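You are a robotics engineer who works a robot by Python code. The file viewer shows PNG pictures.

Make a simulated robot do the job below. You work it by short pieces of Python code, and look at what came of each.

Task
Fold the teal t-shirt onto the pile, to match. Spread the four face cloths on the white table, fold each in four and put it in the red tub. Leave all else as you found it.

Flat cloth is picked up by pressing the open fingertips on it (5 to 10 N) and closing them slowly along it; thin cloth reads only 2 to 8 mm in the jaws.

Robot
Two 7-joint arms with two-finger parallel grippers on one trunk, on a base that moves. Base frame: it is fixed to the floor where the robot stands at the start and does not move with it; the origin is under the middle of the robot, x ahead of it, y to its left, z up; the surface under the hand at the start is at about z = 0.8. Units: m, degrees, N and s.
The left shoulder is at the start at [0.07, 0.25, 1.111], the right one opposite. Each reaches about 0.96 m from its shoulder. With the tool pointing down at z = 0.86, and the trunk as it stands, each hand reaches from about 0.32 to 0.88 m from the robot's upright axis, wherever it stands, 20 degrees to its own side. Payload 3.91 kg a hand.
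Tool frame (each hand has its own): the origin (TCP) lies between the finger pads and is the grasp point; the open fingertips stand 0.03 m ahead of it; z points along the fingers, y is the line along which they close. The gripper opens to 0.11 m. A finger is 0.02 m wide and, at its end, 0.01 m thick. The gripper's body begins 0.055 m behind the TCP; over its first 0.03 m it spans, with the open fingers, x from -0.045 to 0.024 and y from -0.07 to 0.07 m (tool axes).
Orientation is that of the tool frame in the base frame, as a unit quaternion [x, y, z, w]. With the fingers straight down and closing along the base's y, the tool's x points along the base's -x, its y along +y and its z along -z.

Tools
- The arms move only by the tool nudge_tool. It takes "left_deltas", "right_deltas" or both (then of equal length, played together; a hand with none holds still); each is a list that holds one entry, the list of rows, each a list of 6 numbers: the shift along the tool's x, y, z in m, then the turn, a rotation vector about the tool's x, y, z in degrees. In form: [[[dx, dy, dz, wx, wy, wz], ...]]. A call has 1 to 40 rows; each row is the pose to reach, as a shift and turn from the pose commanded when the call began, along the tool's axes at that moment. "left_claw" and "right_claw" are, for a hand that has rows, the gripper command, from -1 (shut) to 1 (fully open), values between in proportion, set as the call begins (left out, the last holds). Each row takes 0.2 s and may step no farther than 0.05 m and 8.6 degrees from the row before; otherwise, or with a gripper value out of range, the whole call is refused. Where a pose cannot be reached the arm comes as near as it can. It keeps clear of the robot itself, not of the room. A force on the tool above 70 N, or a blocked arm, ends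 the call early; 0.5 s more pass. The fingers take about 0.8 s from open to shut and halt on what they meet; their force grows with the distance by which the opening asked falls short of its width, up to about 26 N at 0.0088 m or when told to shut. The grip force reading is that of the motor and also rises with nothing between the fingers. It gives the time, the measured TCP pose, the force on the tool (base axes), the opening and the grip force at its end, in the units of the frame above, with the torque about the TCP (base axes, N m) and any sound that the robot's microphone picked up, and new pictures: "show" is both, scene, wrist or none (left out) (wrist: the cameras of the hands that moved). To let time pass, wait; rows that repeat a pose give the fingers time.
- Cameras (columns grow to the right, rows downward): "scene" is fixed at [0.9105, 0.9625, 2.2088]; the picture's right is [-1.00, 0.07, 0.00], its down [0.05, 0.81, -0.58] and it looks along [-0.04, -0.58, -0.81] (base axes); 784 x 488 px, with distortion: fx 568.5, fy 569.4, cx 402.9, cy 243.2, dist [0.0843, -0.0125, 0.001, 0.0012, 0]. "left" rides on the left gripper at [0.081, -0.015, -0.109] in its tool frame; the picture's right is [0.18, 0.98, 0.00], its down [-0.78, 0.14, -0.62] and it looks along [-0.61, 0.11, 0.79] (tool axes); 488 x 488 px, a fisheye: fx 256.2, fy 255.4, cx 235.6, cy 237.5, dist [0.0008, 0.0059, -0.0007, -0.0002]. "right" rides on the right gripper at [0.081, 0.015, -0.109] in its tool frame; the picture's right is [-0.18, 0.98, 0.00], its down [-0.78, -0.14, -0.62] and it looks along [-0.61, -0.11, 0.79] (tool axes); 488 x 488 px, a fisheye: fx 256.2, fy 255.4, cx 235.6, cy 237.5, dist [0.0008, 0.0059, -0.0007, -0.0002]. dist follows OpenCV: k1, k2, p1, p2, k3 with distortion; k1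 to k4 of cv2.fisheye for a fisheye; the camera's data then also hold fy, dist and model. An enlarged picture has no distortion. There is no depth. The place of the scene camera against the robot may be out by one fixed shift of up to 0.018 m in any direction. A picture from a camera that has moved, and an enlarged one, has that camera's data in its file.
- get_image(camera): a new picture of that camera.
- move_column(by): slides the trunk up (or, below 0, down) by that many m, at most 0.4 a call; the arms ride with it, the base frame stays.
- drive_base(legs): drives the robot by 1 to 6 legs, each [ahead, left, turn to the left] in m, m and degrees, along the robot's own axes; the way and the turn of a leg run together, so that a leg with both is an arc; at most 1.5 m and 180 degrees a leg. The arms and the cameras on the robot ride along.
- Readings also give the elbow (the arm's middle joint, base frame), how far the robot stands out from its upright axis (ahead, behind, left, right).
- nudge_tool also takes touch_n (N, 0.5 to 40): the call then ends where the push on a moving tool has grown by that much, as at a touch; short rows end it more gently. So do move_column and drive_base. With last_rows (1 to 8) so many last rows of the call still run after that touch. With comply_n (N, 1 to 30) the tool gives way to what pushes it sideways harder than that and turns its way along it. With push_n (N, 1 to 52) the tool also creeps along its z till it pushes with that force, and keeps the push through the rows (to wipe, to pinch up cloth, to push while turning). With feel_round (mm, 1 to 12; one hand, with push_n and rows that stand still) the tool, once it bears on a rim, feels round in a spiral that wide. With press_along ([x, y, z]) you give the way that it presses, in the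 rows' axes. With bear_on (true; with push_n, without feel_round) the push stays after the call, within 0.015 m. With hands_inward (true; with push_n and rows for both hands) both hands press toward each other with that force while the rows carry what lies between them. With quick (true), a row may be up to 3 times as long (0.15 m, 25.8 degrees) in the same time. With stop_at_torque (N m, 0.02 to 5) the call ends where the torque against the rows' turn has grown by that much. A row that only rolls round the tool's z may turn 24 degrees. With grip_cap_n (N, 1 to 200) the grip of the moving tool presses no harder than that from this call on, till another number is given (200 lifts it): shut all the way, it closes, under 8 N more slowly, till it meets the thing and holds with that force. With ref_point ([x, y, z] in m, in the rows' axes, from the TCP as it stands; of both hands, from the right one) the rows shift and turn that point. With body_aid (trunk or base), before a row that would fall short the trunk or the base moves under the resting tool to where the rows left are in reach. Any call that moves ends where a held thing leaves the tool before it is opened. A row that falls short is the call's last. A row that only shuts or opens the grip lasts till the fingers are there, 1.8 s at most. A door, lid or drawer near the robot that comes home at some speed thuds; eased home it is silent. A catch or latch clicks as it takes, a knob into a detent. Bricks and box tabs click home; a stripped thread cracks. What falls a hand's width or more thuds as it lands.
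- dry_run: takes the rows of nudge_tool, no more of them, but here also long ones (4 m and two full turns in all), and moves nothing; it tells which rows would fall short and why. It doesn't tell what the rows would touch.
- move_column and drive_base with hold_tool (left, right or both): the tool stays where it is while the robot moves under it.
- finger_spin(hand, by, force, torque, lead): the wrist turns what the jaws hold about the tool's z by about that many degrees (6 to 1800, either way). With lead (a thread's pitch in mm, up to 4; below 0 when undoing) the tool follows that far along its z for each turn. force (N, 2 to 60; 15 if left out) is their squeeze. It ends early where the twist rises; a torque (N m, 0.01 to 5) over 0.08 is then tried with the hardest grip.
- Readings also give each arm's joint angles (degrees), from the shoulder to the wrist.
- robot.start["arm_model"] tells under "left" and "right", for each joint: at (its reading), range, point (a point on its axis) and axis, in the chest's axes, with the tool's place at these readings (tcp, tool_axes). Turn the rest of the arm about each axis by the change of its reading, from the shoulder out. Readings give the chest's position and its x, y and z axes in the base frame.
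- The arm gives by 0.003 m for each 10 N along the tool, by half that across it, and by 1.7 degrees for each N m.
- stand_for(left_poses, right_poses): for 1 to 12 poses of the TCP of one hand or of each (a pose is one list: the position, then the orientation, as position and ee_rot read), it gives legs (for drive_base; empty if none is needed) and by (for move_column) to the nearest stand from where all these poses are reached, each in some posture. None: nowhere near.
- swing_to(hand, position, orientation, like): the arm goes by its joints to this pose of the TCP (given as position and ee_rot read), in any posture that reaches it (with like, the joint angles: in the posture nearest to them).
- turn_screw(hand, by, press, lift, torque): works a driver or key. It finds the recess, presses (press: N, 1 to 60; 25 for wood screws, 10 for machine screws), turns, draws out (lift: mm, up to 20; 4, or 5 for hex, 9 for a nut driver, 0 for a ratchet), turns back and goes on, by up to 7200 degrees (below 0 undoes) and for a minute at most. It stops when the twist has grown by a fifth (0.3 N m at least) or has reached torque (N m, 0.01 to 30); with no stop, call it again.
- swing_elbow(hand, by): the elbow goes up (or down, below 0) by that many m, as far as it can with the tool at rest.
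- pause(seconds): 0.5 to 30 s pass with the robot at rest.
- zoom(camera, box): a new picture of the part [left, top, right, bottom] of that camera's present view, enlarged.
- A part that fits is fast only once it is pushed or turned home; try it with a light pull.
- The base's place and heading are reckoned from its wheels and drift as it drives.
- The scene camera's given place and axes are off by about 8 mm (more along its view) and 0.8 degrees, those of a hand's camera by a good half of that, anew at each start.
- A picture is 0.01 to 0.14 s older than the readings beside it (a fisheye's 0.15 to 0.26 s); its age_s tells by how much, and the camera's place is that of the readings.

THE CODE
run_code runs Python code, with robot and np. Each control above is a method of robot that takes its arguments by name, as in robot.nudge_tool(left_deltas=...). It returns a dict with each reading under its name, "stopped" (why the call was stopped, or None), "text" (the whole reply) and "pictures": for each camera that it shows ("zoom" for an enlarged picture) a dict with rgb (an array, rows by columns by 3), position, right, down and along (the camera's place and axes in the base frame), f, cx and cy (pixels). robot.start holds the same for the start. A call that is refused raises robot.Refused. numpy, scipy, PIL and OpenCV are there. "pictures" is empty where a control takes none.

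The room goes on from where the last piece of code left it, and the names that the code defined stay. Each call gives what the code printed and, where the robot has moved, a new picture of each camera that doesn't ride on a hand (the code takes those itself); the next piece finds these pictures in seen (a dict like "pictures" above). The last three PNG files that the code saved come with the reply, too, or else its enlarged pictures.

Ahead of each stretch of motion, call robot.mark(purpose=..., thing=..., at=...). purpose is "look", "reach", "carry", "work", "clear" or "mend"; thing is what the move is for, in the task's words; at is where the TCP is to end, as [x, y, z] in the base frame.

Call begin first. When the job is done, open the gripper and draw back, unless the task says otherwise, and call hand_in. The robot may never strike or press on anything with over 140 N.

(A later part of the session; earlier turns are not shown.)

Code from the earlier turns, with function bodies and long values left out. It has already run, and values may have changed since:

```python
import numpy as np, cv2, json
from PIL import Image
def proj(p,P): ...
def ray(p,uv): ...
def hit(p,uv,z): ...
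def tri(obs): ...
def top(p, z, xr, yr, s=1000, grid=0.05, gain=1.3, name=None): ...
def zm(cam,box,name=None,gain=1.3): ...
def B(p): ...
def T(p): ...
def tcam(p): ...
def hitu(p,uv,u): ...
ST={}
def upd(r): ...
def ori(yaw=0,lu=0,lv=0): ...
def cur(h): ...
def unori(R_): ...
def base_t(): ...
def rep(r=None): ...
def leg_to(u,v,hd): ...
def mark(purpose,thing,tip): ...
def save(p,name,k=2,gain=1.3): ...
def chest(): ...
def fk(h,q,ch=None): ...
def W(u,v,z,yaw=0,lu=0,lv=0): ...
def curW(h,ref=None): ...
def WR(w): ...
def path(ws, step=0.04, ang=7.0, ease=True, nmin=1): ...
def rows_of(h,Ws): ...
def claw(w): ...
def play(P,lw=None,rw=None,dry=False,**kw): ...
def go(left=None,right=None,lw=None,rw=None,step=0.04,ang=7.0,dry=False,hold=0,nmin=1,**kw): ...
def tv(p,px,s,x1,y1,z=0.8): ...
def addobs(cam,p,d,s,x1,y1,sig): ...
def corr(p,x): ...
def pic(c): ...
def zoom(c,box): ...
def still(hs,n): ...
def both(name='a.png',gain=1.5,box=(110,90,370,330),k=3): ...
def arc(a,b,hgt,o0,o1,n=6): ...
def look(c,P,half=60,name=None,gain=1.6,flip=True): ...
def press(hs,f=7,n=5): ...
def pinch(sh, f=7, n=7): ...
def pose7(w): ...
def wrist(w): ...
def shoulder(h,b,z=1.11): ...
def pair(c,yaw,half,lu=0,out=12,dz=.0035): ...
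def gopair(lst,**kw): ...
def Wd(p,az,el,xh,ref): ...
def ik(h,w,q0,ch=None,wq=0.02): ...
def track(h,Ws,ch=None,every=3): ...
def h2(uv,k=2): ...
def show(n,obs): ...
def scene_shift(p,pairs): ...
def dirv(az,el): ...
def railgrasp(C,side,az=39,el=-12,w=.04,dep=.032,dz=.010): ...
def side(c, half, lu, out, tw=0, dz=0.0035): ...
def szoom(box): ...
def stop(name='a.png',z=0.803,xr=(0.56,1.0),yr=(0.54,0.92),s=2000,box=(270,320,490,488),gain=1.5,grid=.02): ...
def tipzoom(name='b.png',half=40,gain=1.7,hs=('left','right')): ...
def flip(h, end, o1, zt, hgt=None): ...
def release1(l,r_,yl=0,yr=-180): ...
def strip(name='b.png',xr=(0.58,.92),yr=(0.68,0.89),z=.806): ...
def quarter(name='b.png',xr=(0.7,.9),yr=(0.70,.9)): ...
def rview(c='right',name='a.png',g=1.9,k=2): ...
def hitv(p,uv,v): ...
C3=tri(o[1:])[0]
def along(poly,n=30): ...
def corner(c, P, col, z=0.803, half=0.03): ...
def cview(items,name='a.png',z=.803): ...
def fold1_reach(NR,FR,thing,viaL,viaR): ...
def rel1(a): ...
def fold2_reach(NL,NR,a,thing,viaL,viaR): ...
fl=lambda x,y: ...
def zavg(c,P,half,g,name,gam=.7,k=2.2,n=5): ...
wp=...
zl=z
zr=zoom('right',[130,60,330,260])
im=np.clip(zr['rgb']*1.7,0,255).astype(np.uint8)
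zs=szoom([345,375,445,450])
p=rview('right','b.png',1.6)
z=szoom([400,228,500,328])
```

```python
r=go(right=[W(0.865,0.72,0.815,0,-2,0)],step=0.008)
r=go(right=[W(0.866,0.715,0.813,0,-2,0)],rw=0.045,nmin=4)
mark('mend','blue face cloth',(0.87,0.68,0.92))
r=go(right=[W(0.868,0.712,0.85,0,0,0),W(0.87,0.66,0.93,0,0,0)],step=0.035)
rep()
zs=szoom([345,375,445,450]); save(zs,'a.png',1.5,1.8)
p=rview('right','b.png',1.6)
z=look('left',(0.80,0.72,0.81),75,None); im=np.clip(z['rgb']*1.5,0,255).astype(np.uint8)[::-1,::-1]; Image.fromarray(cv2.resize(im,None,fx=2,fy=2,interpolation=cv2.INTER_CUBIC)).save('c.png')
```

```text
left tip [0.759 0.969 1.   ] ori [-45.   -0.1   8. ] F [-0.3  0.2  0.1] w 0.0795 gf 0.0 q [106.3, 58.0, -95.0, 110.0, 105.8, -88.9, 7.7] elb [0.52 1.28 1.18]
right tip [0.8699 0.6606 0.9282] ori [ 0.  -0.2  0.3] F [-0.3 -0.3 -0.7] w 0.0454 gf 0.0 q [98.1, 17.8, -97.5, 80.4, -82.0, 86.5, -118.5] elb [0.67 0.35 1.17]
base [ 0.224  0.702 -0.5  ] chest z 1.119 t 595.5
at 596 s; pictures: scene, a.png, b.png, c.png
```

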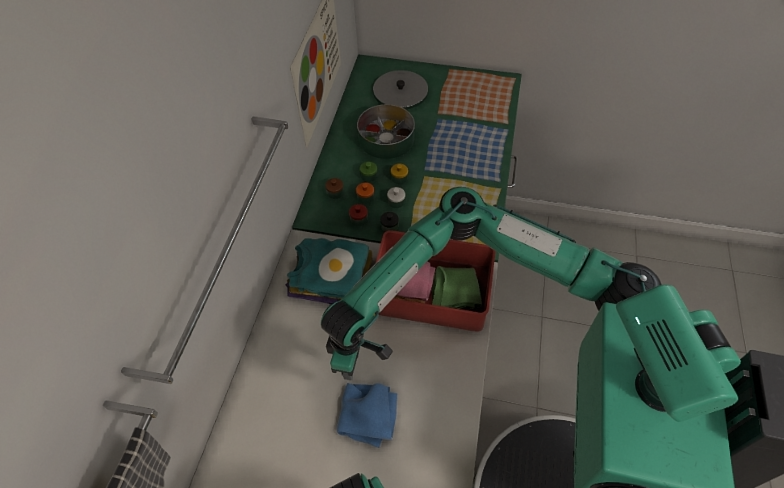

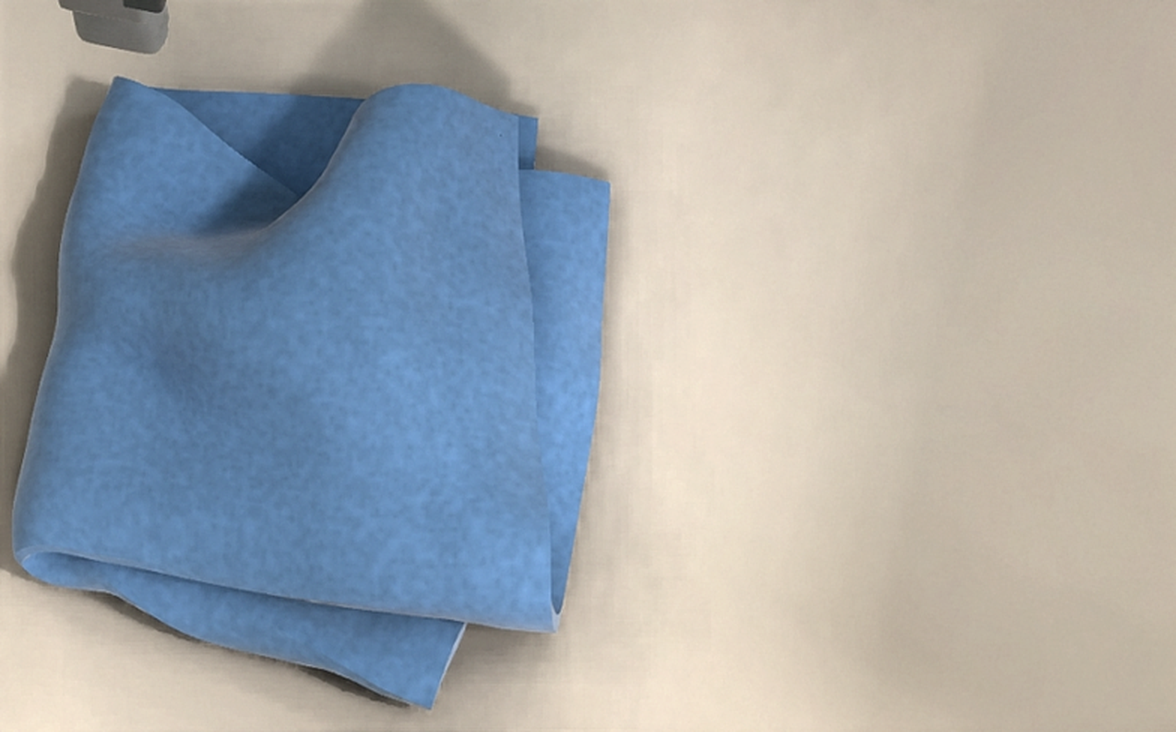

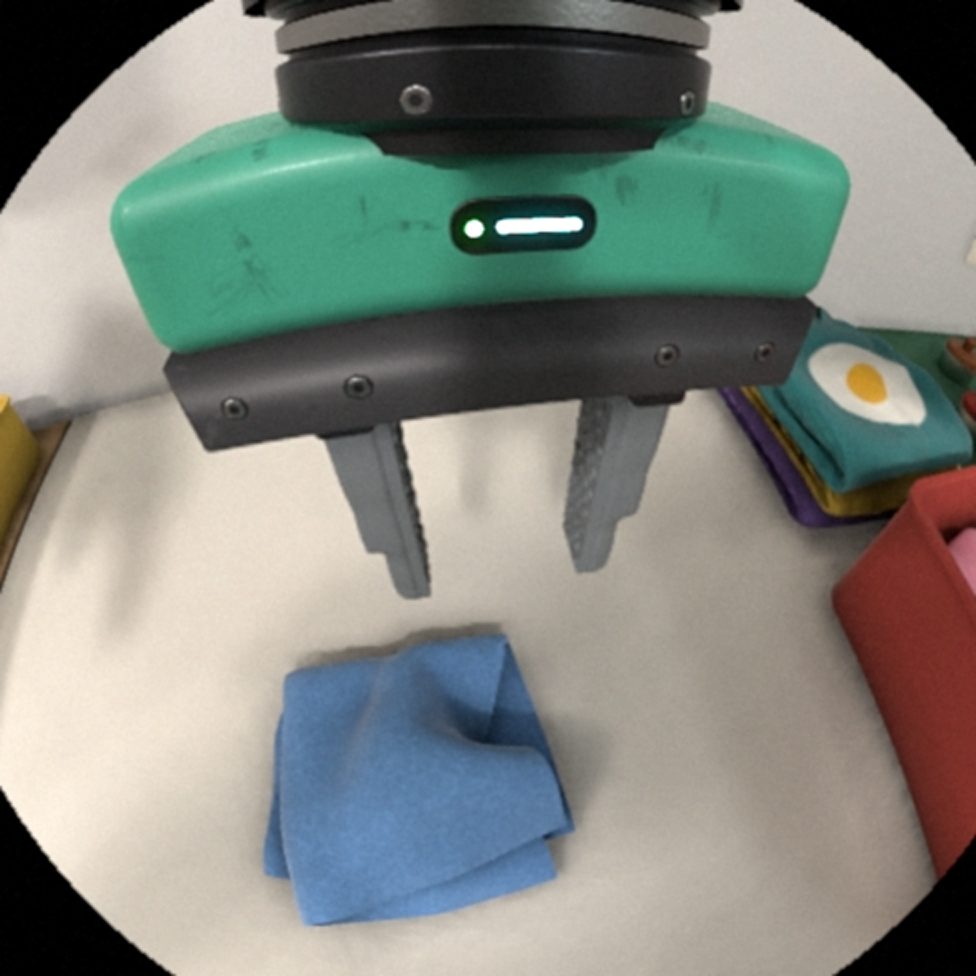

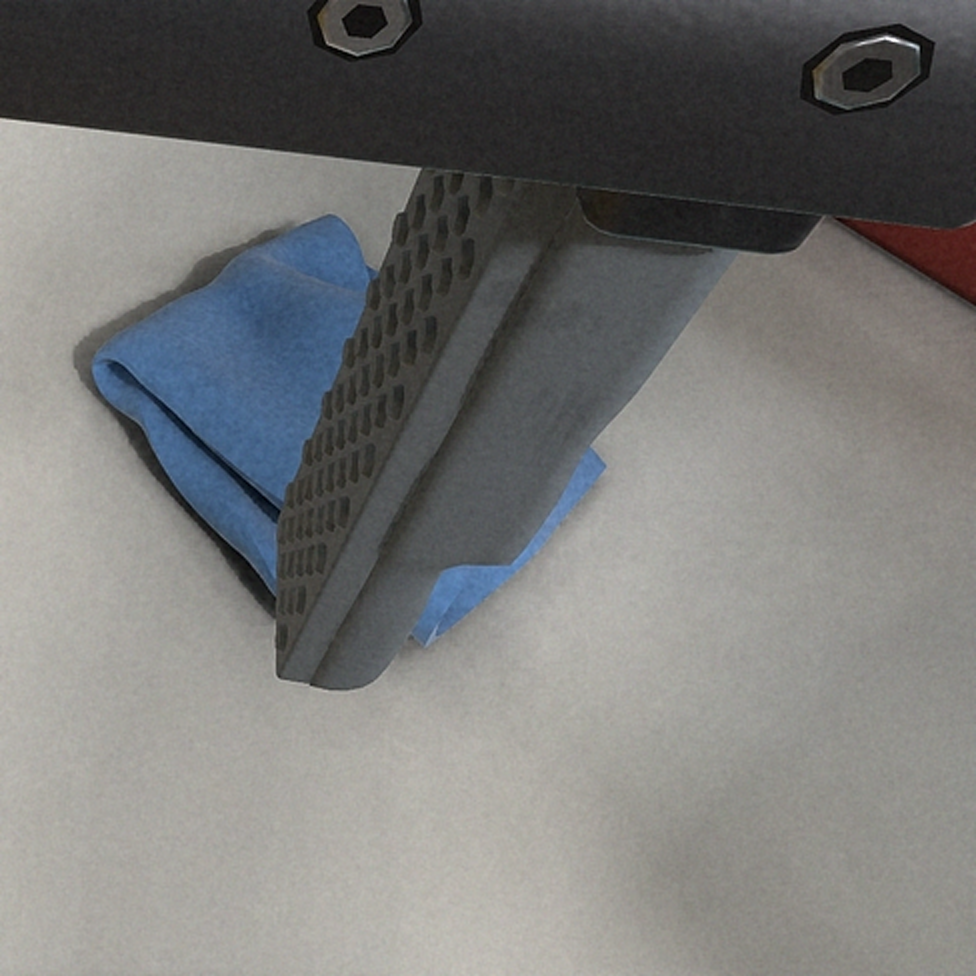

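```python
pts={'c1':(516,115,.818),'c2':(608,182,.805),'c4':(537,118,.803),'f1top':(556,630,.81),'f1bot':(430,710,.805),'foldR':(117,77,.815),'foldL':(17,555,.815),'crest':(410,86,.83),'c2in':(520,168,.808)}
for k,(x,y,zz) in pts.items(): print(k,np.round(hit(zs,(x/1.5,y/1.5),zz),3))
```

```text
c1 [0.786 0.649 0.818]
c2 [0.761 0.657 0.805]
c4 [0.782 0.643 0.803]
f1top [0.751 0.77  0.81 ]
f1bot [0.777 0.793 0.805]
foldR [0.888 0.658 0.815]
foldL [0.882 0.779 0.815]
crest [0.813 0.651 0.83 ]
c2in [0.783 0.659 0.808]
at 596 s; pictures: none, as the robot has not moved
```

```python
import linecache
z=look('right',(0.80,0.69,0.81),60,None); im=np.clip(z['rgb']*1.7,0,255).astype(np.uint8)[::-1,::-1]; Image.fromarray(cv2.resize(im,None,fx=2,fy=2,interpolation=cv2.INTER_CUBIC)).save('a.png'); zr=z
b=top(pic('right'),0.812,(.72,.92),(.61,.82),s=3500,gain=1.6,grid=.02); c=top(szoom((325,370,415,460)),0.812,(.72,.92),(.61,.82),s=3500,gain=1.6,grid=.02)
Image.fromarray(np.hstack([b,c])).save('b.png')
z=szoom([415,250,495,325]); save(z,'c.png',1.8,2.0); zg=z
```

```text
at 596 s; pictures: a.png, b.png, c.png
```

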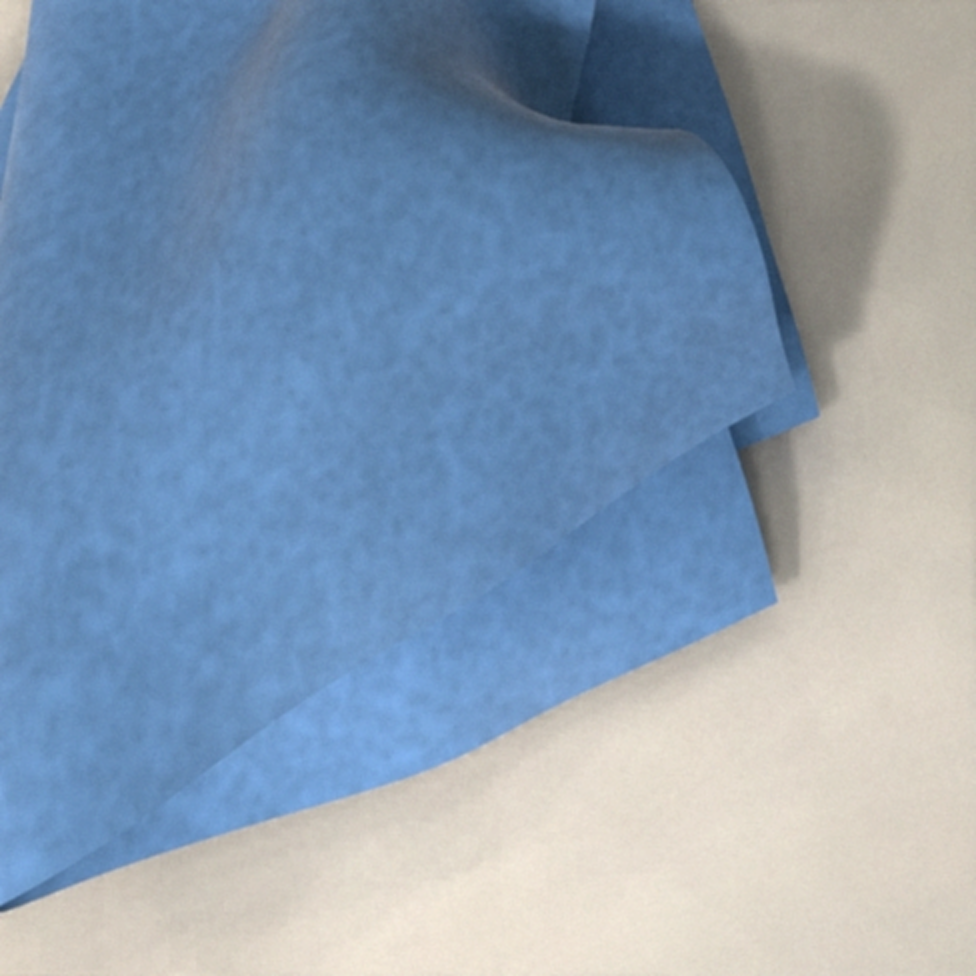

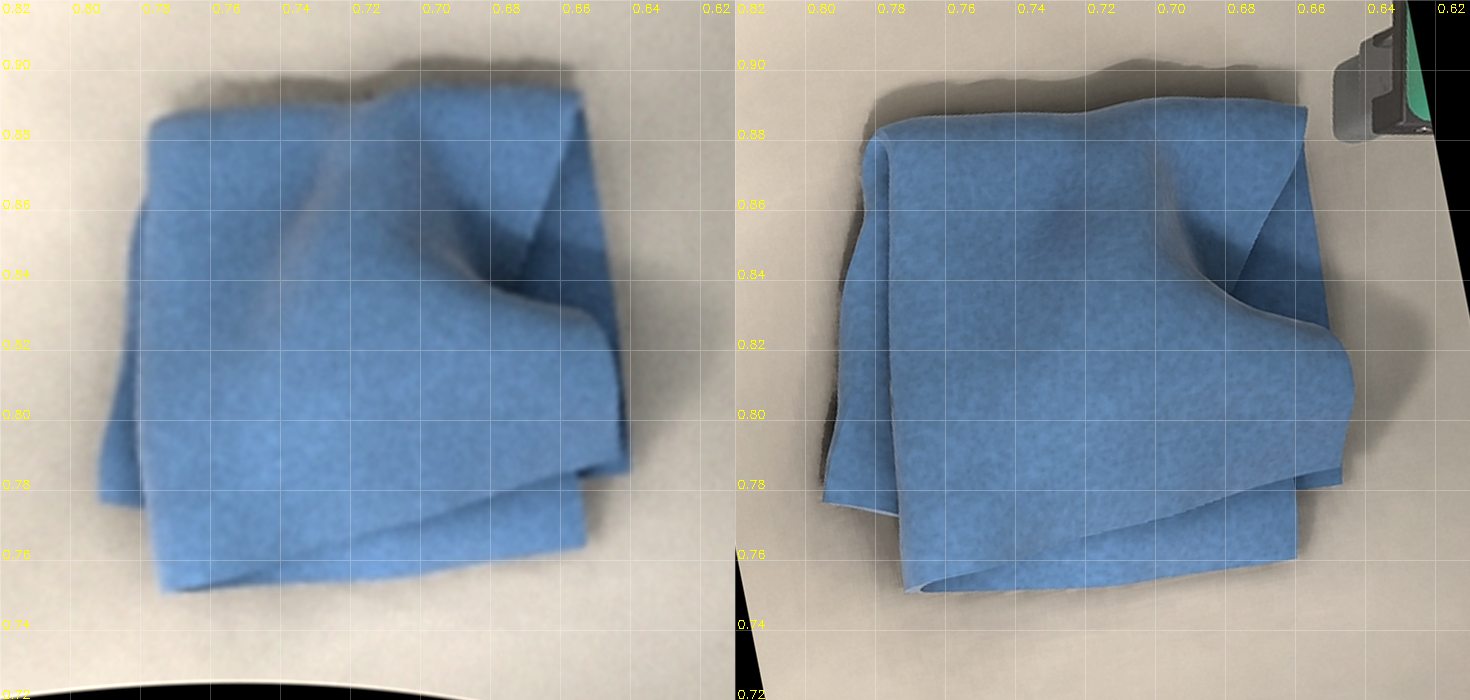

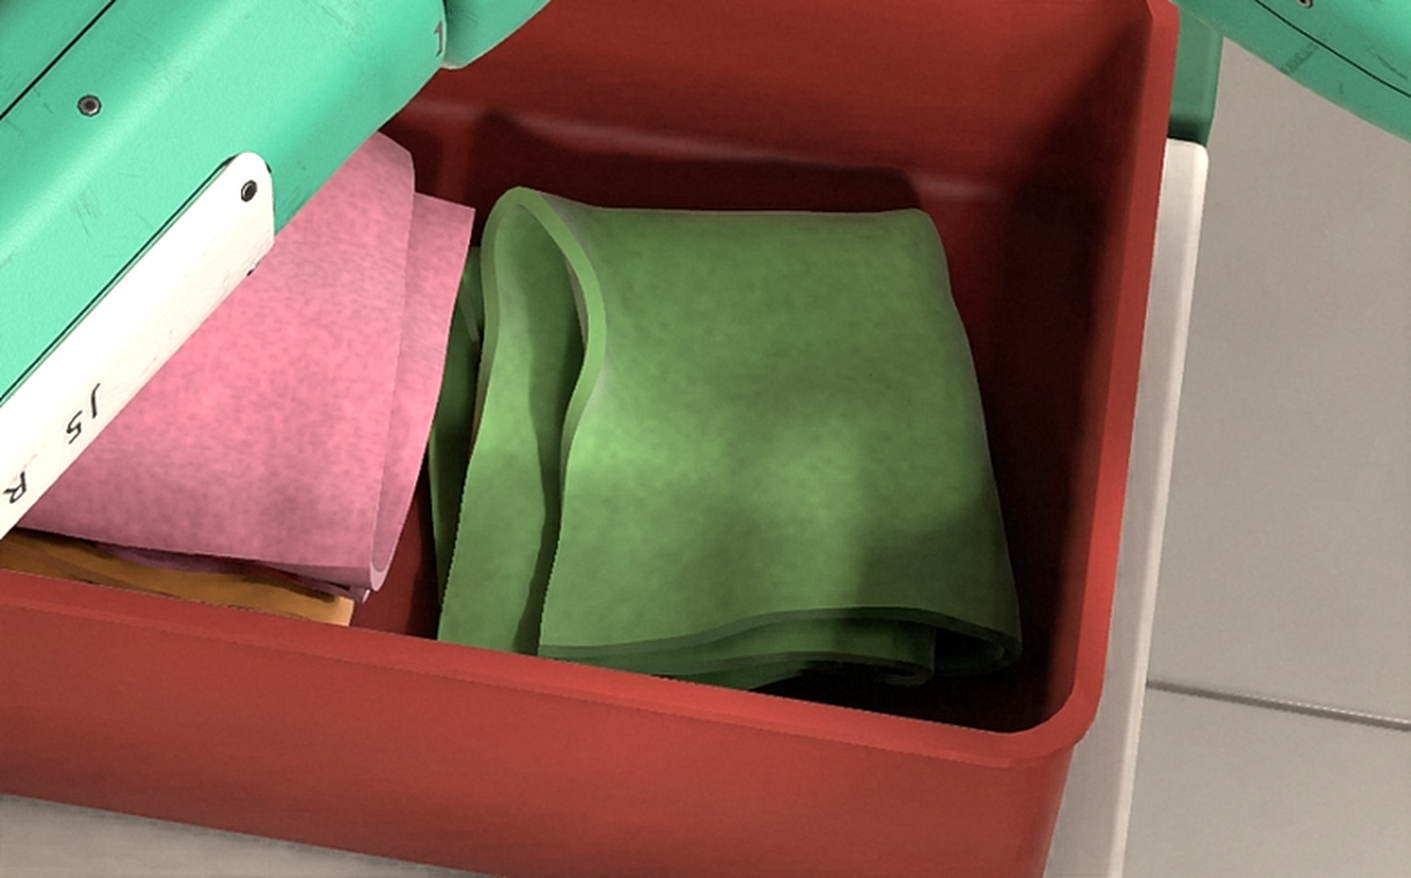

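```python
Lw=[W(.762,.81,.94,-20,0,6),W(.766,.668,.84,5,-3,0)]
Rw=[W(.79,.53,.97,-48,0,0),W(.69,.445,.975,-90,0,0)]
r=go(left=Lw,right=Rw,dry=True)
if 'short' not in r['text']:
    mark('mend','blue face cloth',[.767,.668,.803]); r=go(left=Lw,right=Rw,lw=.03,rw=.032,ang=8); rep()
    zl=look('left',np.array([.765,.668,.805]),55)
    top(zl,.805,(.73,.82),(.62,.72),s=8000,grid=.01,gain=1.7,name='a.png')
    tipzoom('c.png',half=70,hs=('left',))
    zr=look('right',np.array([.68,.345,.825]),70,None); im=np.clip(255*(zr['rgb']/255*2.2)**.8,0,255).astype(np.uint8)[::-1,::-1]; Image.fromarray(cv2.resize(im,None,fx=2,fy=2,interpolation=cv2.INTER_CUBIC)).save('b.png')
```

```text
14 rows: every row is in reach
left tip [0.7669 0.6685 0.8394] ori [ 5.1 -3.  -0.2] F [-0.4  0.4  0.1] w 0.0297 gf 0.0 q [95.7, 13.1, -106.2, 96.5, 90.6, -74.3, 88.6] elb [0.69 1.02 1.16]
right tip [0.6898 0.4447 0.975 ] ori [-90.   -0.1   0.2] F [-0.5 -0.5 -0.4] w 0.0322 gf 0.1 q [110.8, 57.4, -102.4, 123.0, -78.3, 88.5, -26.2] elb [0.5  0.12 1.2 ]
base [ 0.224  0.702 -0.5  ] chest z 1.1246 t 599.3
at 599 s; pictures: scene, a.png, c.png, b.png
```

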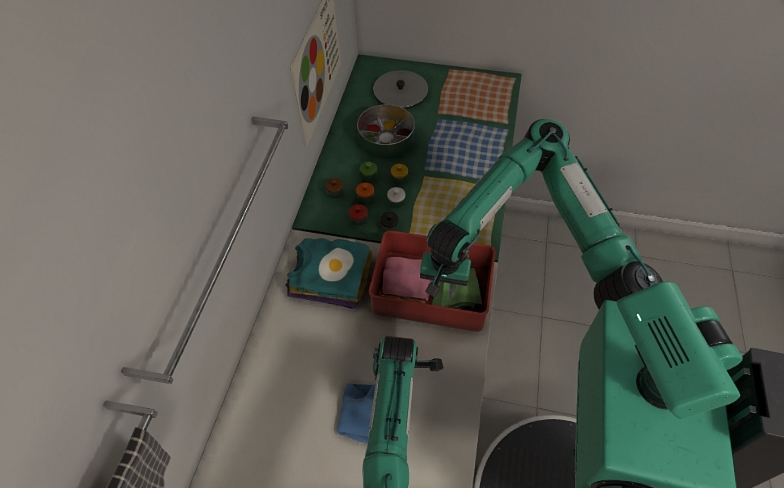

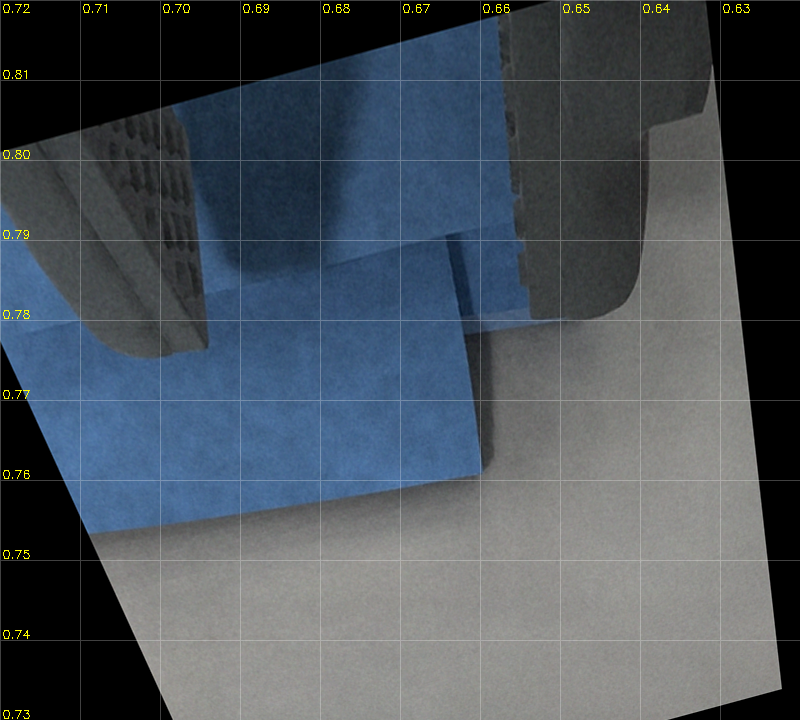

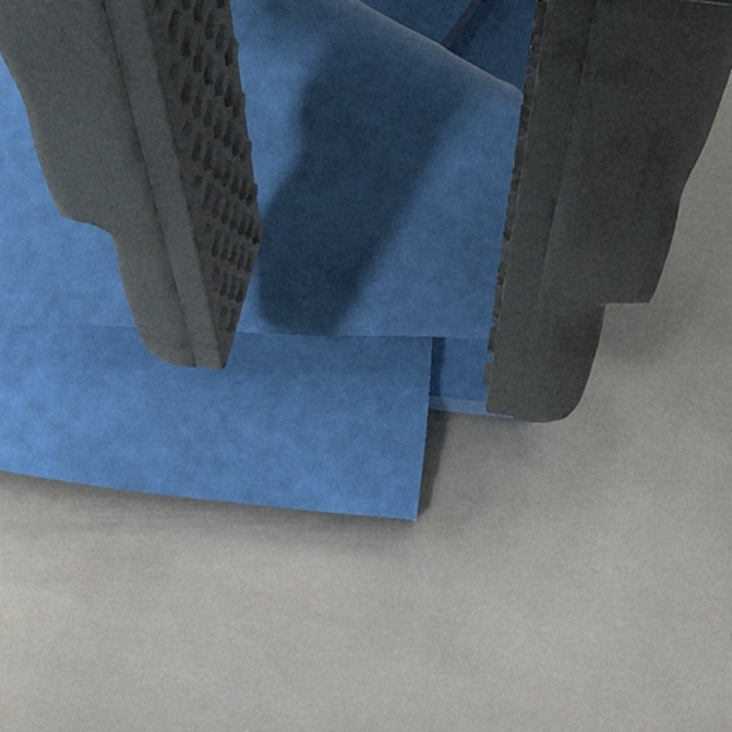

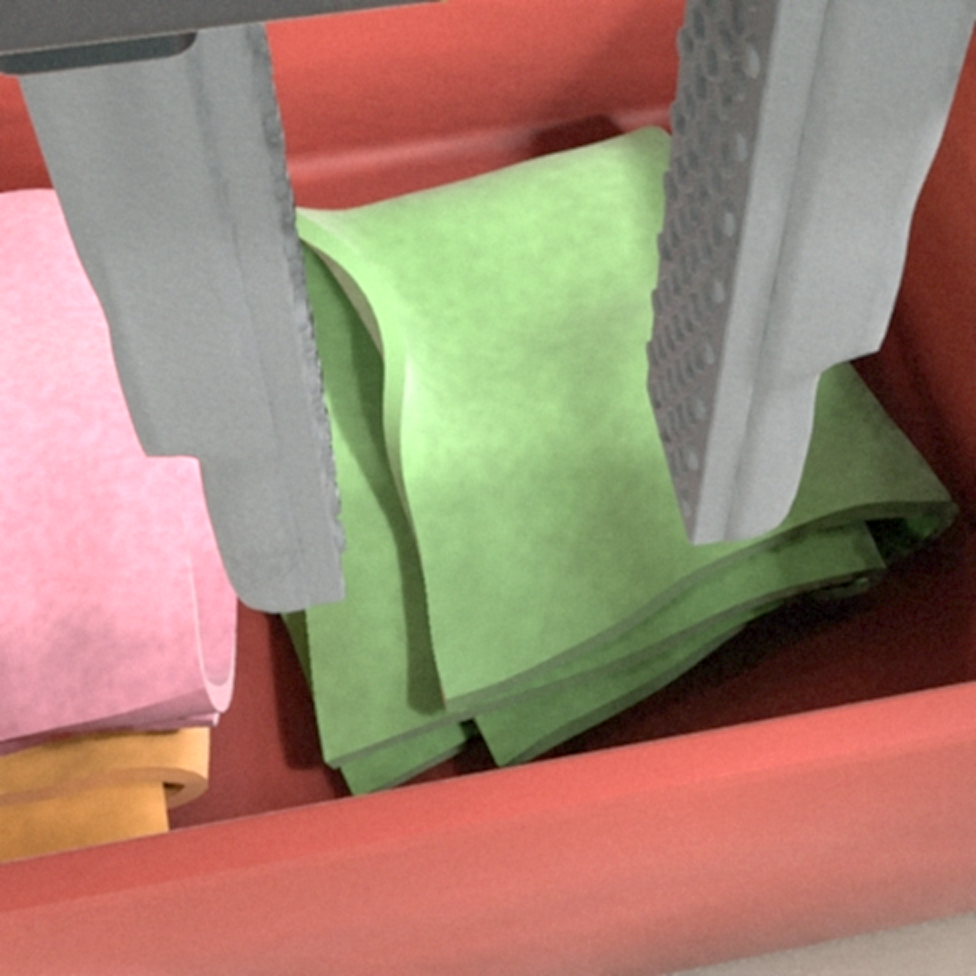

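```python
for k,(x,y,zz) in {'c1':(445,702,.824),'c2':(325,760,.817),'c3':(355,795,.811),'c4':(500,765,.806),'foldL':(950,505,.825),'foldR':(660,128,.825)}.items():
    print(k,hit(zr,(487.5-x/2,487.5-y/2),zz).round(3))
r=go(left=[W(.7655,.6715,.807,7,-2,-3)],step=.016)
r=press(['left'],f=6,n=4); rep()
r=pinch({'left':[-.001,.008]},f=6,n=5); rep()
tipzoom('a.png',half=70,hs=('left',))
```

```text
c1 [0.696 0.395 0.824]
c2 [0.72  0.399 0.817]
c3 [0.715 0.404 0.811]
c4 [0.687 0.401 0.806]
foldL [0.589 0.371 0.825]
foldR [0.624 0.256 0.825]
left tip [0.7659 0.6719 0.8016] ori [ 7.1 -2.2 -3.1] F [0.2 0.6 4.1] w 0.0297 gf 0.2 q [92.7, 11.2, -108.4, 94.0, 88.6, -74.7, 90.5] elb [0.69 1.01 1.14]
right tip [0.6895 0.4445 0.975 ] ori [-90.   -0.1   0.2] F [-0.4 -0.5 -0.4] w 0.0322 gf 0.1 q [110.8, 57.4, -102.4, 123.0, -78.3, 88.5, -26.2] elb [0.5  0.12 1.2 ]
base [ 0.224  0.702 -0.5  ] chest z 1.1245 t 601.4
left tip [0.765  0.6799 0.8015] ori [ 6.7 -2.1 -3.2] F [0.  1.6 7.5] w 0.0042 gf 26.2 q [92.7, 12.3, -108.4, 94.8, 88.5, -74.7, 90.0] elb [0.69 1.02 1.14]
right tip [0.6894 0.4446 0.9751] ori [-90.   -0.1   0.2] F [-0.3 -0.5 -0.4] w 0.0322 gf 0.1 q [110.8, 57.4, -102.4, 123.0, -78.3, 88.5, -26.3] elb [0.5  0.12 1.2 ]
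base [ 0.224  0.702 -0.5  ] chest z 1.1245 t 603.8
at 604 s; pictures: scene, a.png
```

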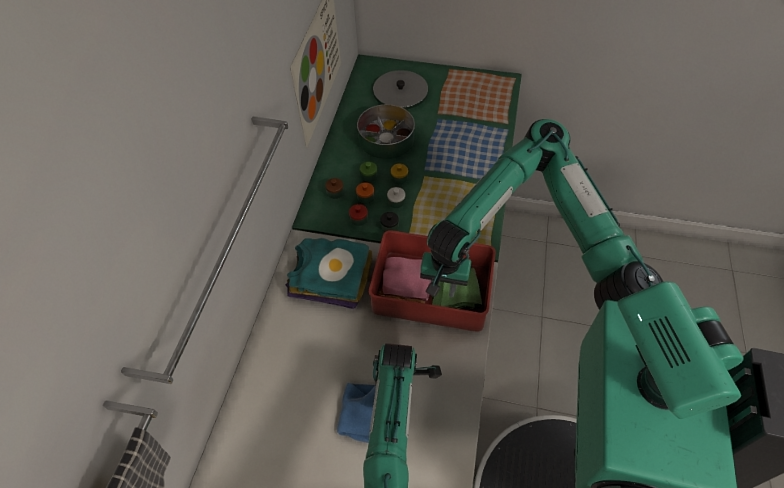

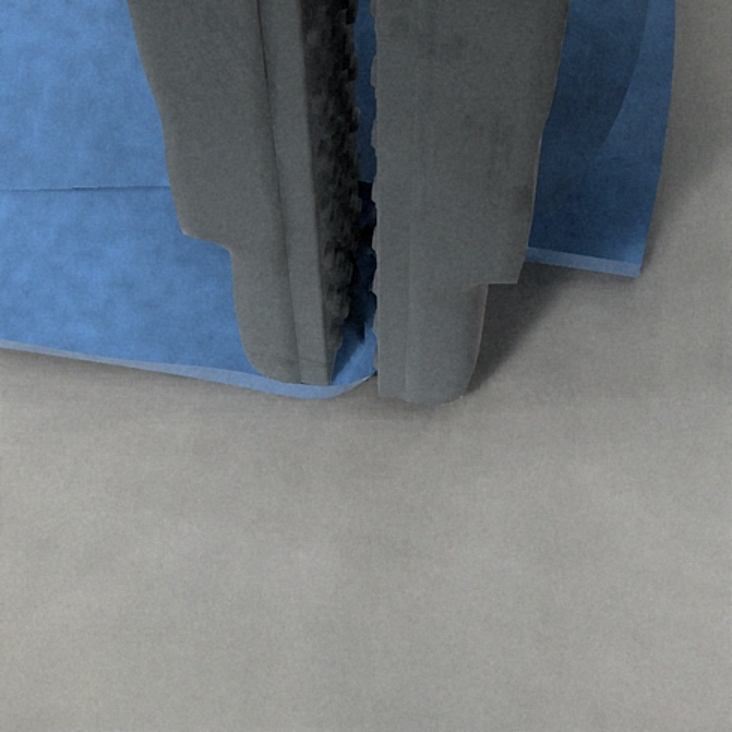

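```python
mark('mend','blue face cloth',[.9,.77,1.165])
Lw=[W(.775,.688,.85,5,-3,2),W(.82,.715,.95,3,-6,14),W(.87,.75,1.07,1,-9,27),W(.90,.77,1.165,0,-10,35)]
r=go(left=Lw,dry=True)
r=go(left=Lw[:1],lw=0,step=.025,grip_cap_n=200); print(ST['left_grip_width'])
if ST['left_grip_width']>.002:
    r=go(left=Lw[1:],step=.035); rep()
    r=upd(robot.pause(seconds=1.0))
    rview('left','c.png',1.6)
    zs=szoom([270,335,390,455]); save(zs,'a.png',1.5,1.7)
```

```text
11 rows: every row is in reach
0.0039
left tip [0.9013 0.7717 1.1644] ori [ 0.3 -9.8 35.2] F [-0.8 -0.3  0.2] w 0.0039 gf 26.0 q [105.2, 33.6, -80.3, 80.8, 114.5, -75.9, 51.5] elb [0.63 1.15 1.22]
right tip [0.6898 0.4452 0.975 ] ori [-90.   -0.1   0.2] F [-0.4 -0.4 -0.4] w 0.0322 gf 0.2 q [111.0, 57.4, -102.3, 123.0, -78.0, 88.7, -26.3] elb [0.5  0.12 1.2 ]
base [ 0.224  0.702 -0.5  ] chest z 1.1221 t 608.3
at 611 s; pictures: scene, c.png, a.png
```

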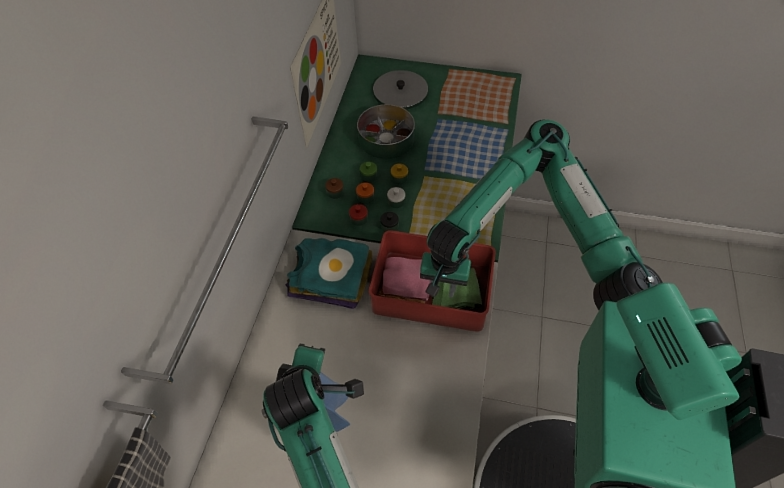

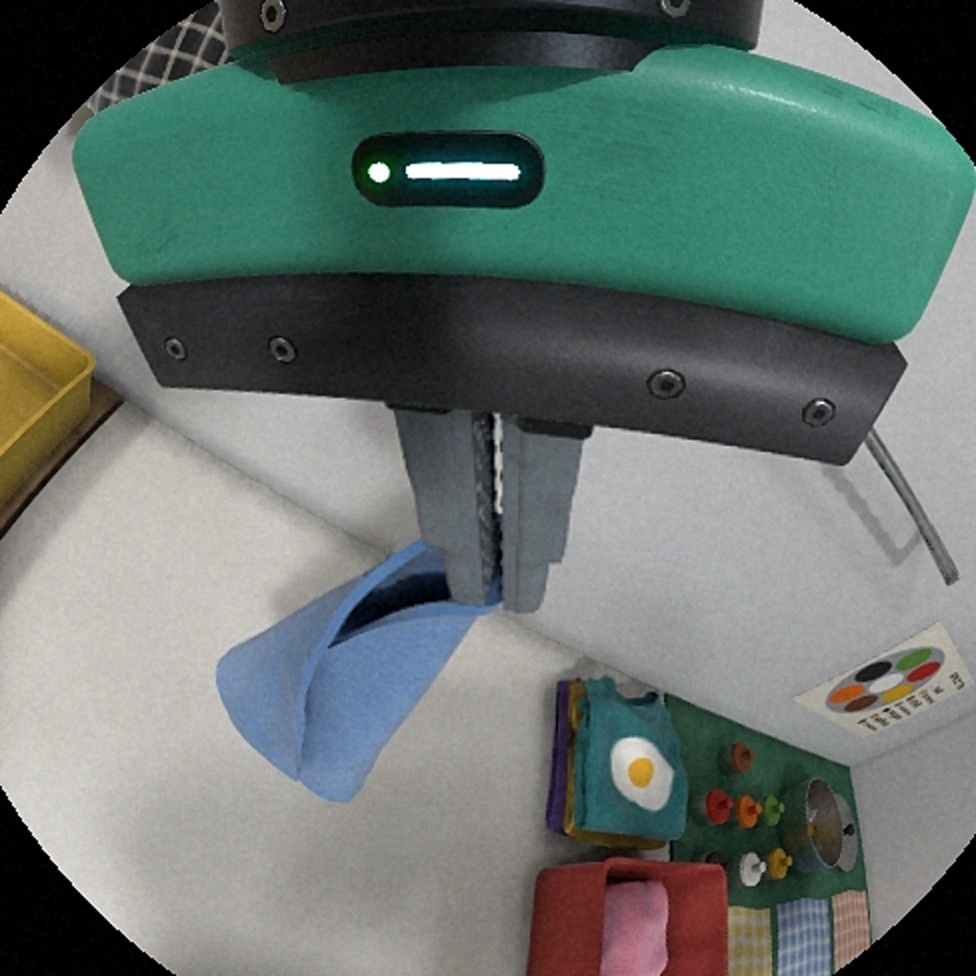

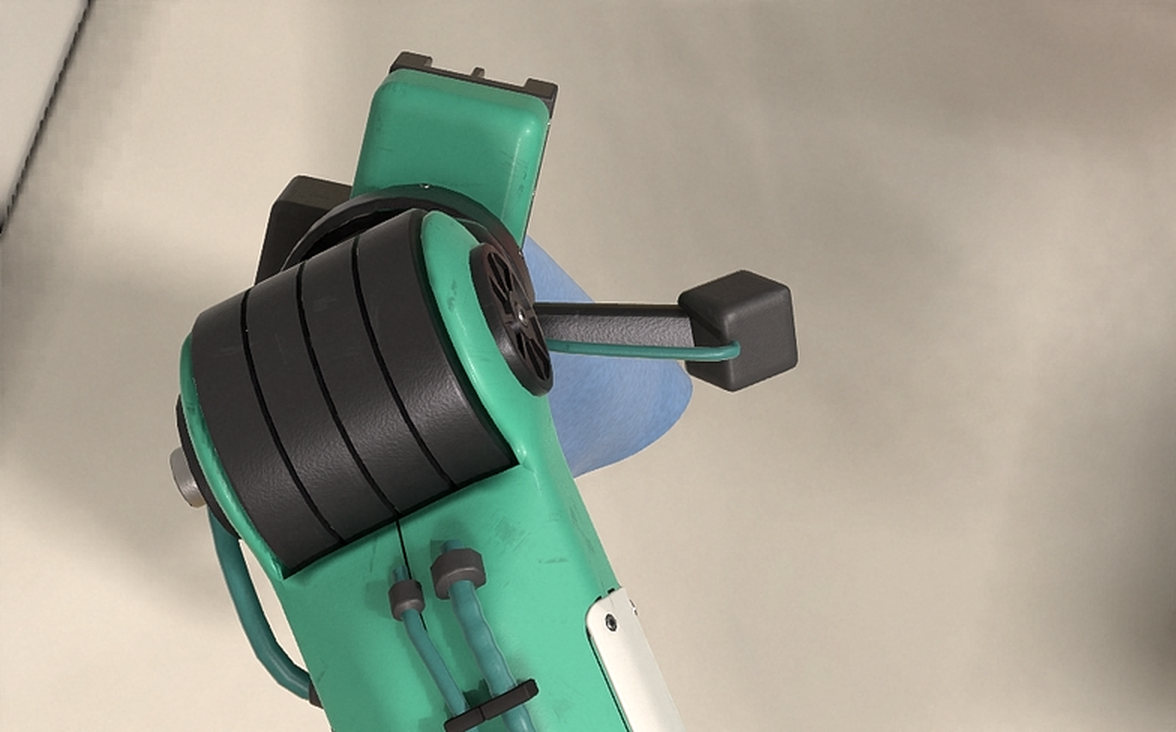

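```python
zs=szoom([310,380,370,440]); save(zs,'a.png',1.5,1.7)
zl=zoom('left',[230,60,400,230]); save(zl,'b.png',2,1.7)
print(zs['rgb'].shape, zl['rgb'].shape)
```

```text
(488, 784, 3) (488, 488, 3)
at 616 s; pictures: a.png, b.png
```

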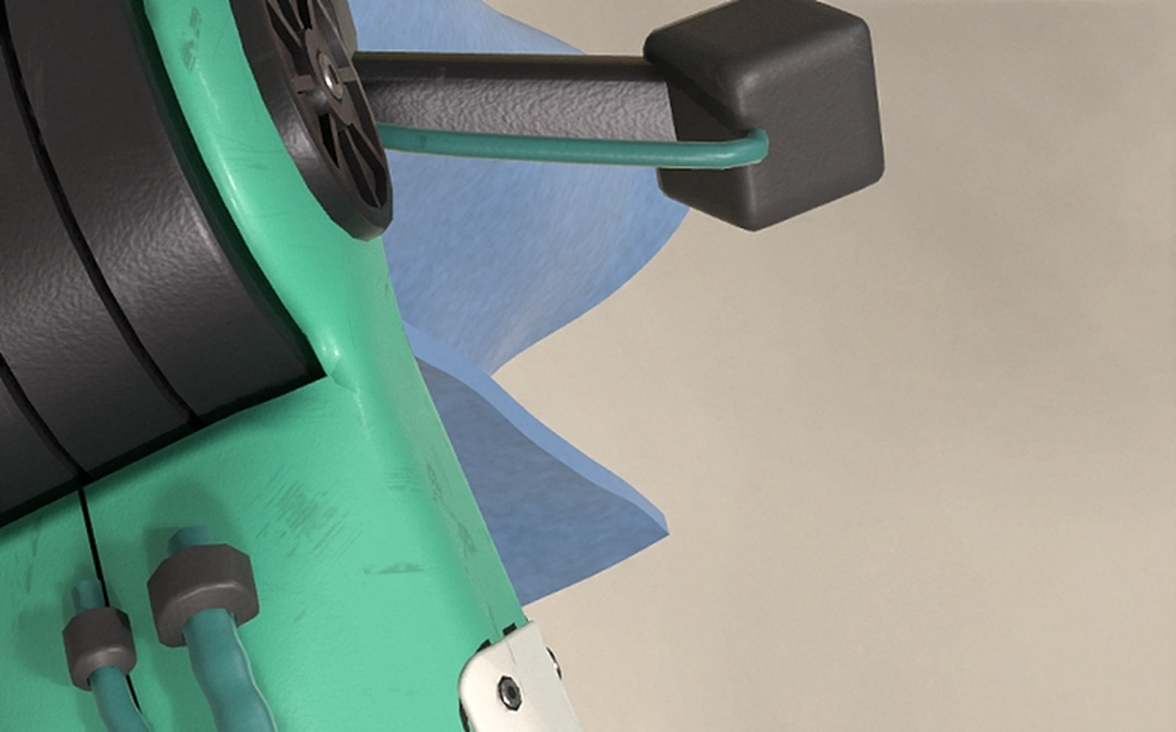

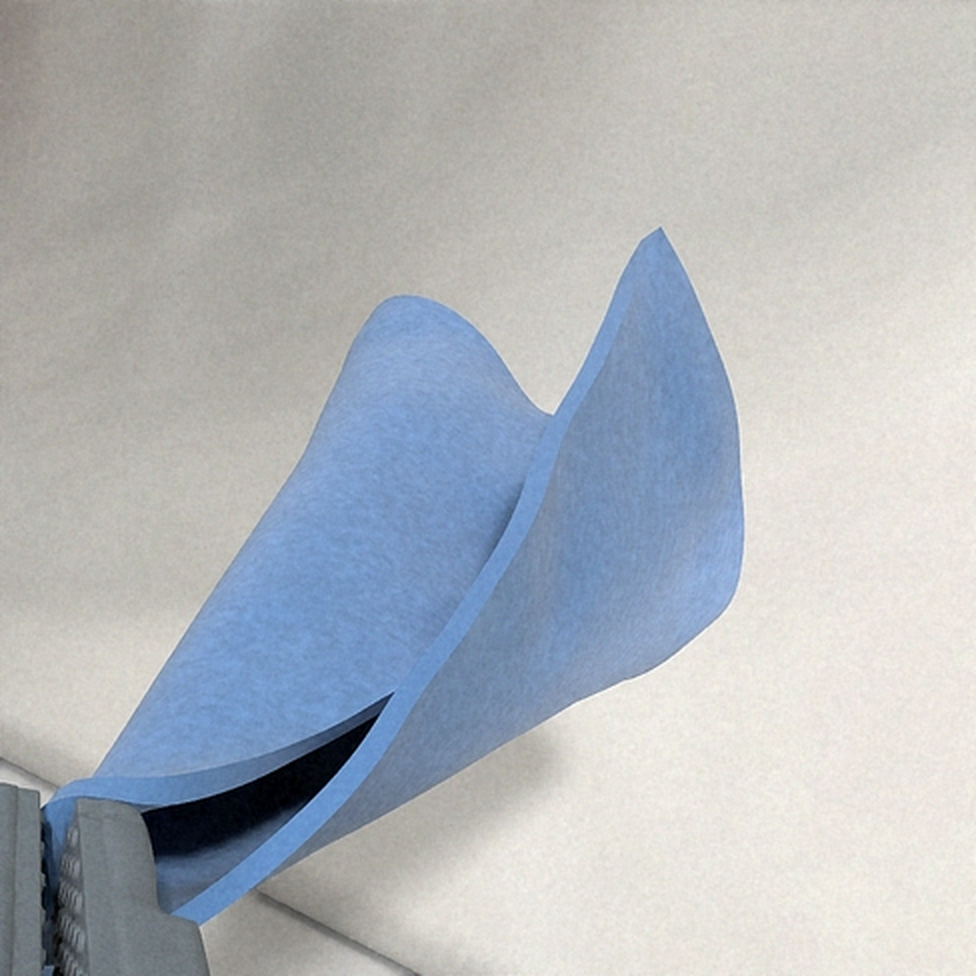

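```python
print(tri([(zs,np.array([667,526])/1.5),(zl,np.array([655,232])/2)]))
z2=zoom('left',[230,60,400,230]); print(np.abs(z2['rgb'].astype(int)-zl['rgb']).mean()); save(z2,'b.png',2,1.7)
print('C3 old',C3)
gp=cur('left')[0]
for z_ in(.93,.94,.95,.96):
    X=hit(z2,np.array([655,232])/2,z_); print(X.round(3),np.linalg.norm(X-gp).round(3),hit(zs,np.array([667,526])/1.5,z_).round(3))
```

```text
(array([0.85059837, 0.77201923, 0.87969492]), [0.0056744059822251055, 0.005674405982225437])
9.348056917943206
C3 old [0.83806844 0.77888865 0.93799999]
[0.841 0.778 0.93 ] 0.242 [0.848 0.789 0.93 ]
[0.84  0.779 0.94 ] 0.233 [0.846 0.792 0.94 ]
[0.839 0.781 0.95 ] 0.223 [0.845 0.795 0.95 ]
[0.838 0.783 0.96 ] 0.214 [0.843 0.798 0.96 ]
at 620 s; pictures: b.png
```

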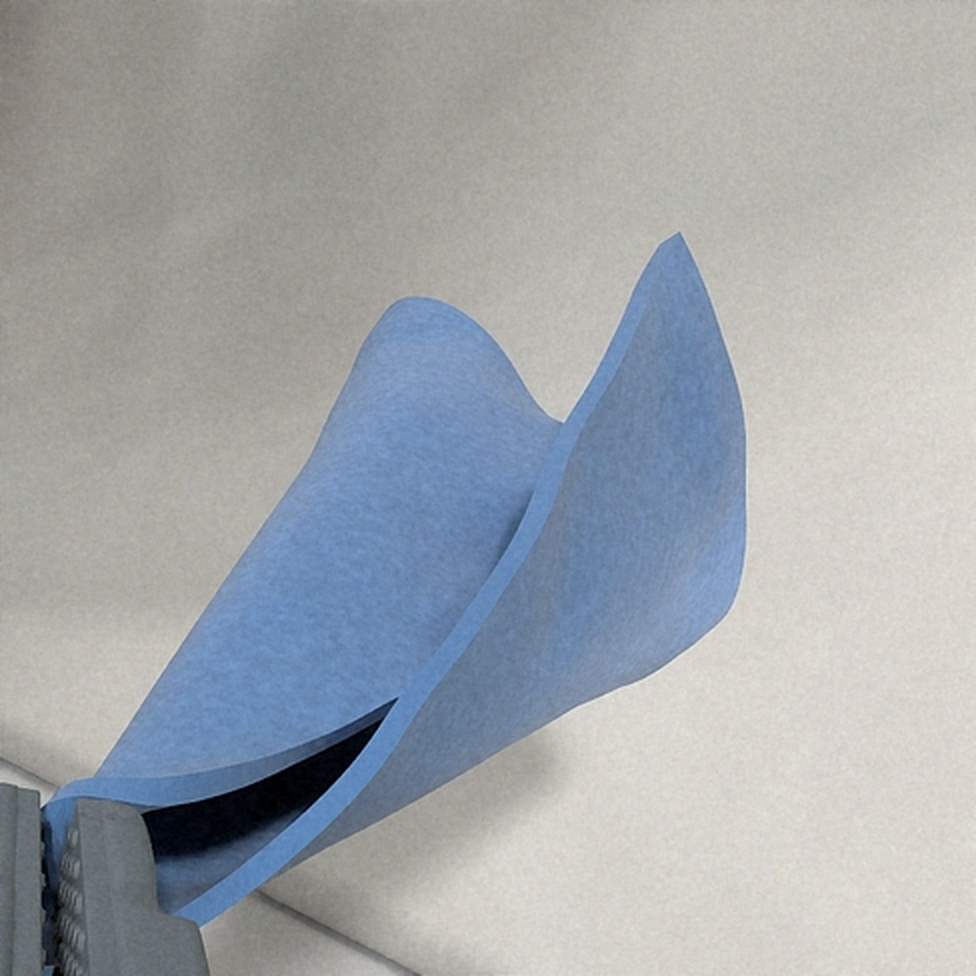

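```python
C3=np.array([.840,.784,.937])
tipG=np.array([.860,.791,.943]); az=26
dG=np.array([np.cos(np.radians(35))*np.cos(np.radians(az)),np.cos(np.radians(35))*np.sin(np.radians(az)),-np.sin(np.radians(35))])
G=Wd(tipG,az,-35,[0,0,1],-150); pre=G.copy(); pre[:3]-=.06*dG
Rw=[W(.76,.64,1.0,-120,-30,-18),pre]
r=go(right=Rw+[G],dry=True)
if 'short' not in r['text']:
    mark('mend','blue face cloth',tipG)
    r=go(right=Rw,rw=.034,ang=8); rep()
    zr=look('right',C3,75,'a.png',1.7); zl=look('left',C3,60,'b.png',1.7)
    print(proj(zr,C3)*2,proj(zr,tipG)*2,proj(zl,C3)*2)
```

```text
15 rows: every row is in reach
left tip [0.901  0.7725 1.1642] ori [ 0.3 -9.8 35.2] F [-0.5  0.2  0.2] w 0.0039 gf 26.3 q [105.2, 33.6, -80.4, 81.0, 114.5, -75.8, 51.5] elb [0.63 1.15 1.22]
right tip [0.8157 0.7688 0.9774] ori [-154.2  -49.3  -24.1] F [0.9 0.5 0.3] w 0.0322 gf 0.0 q [91.7, 21.6, -94.5, 117.8, -144.8, 71.1, 81.7] elb [0.67 0.32 1.13]
base [ 0.224  0.702 -0.5  ] chest z 1.123 t 623.4
[490.18310264 524.55825022] [485.97261249 367.35030724] [341.76341898 653.05013249]
at 624 s; pictures: scene, a.png, b.png
```

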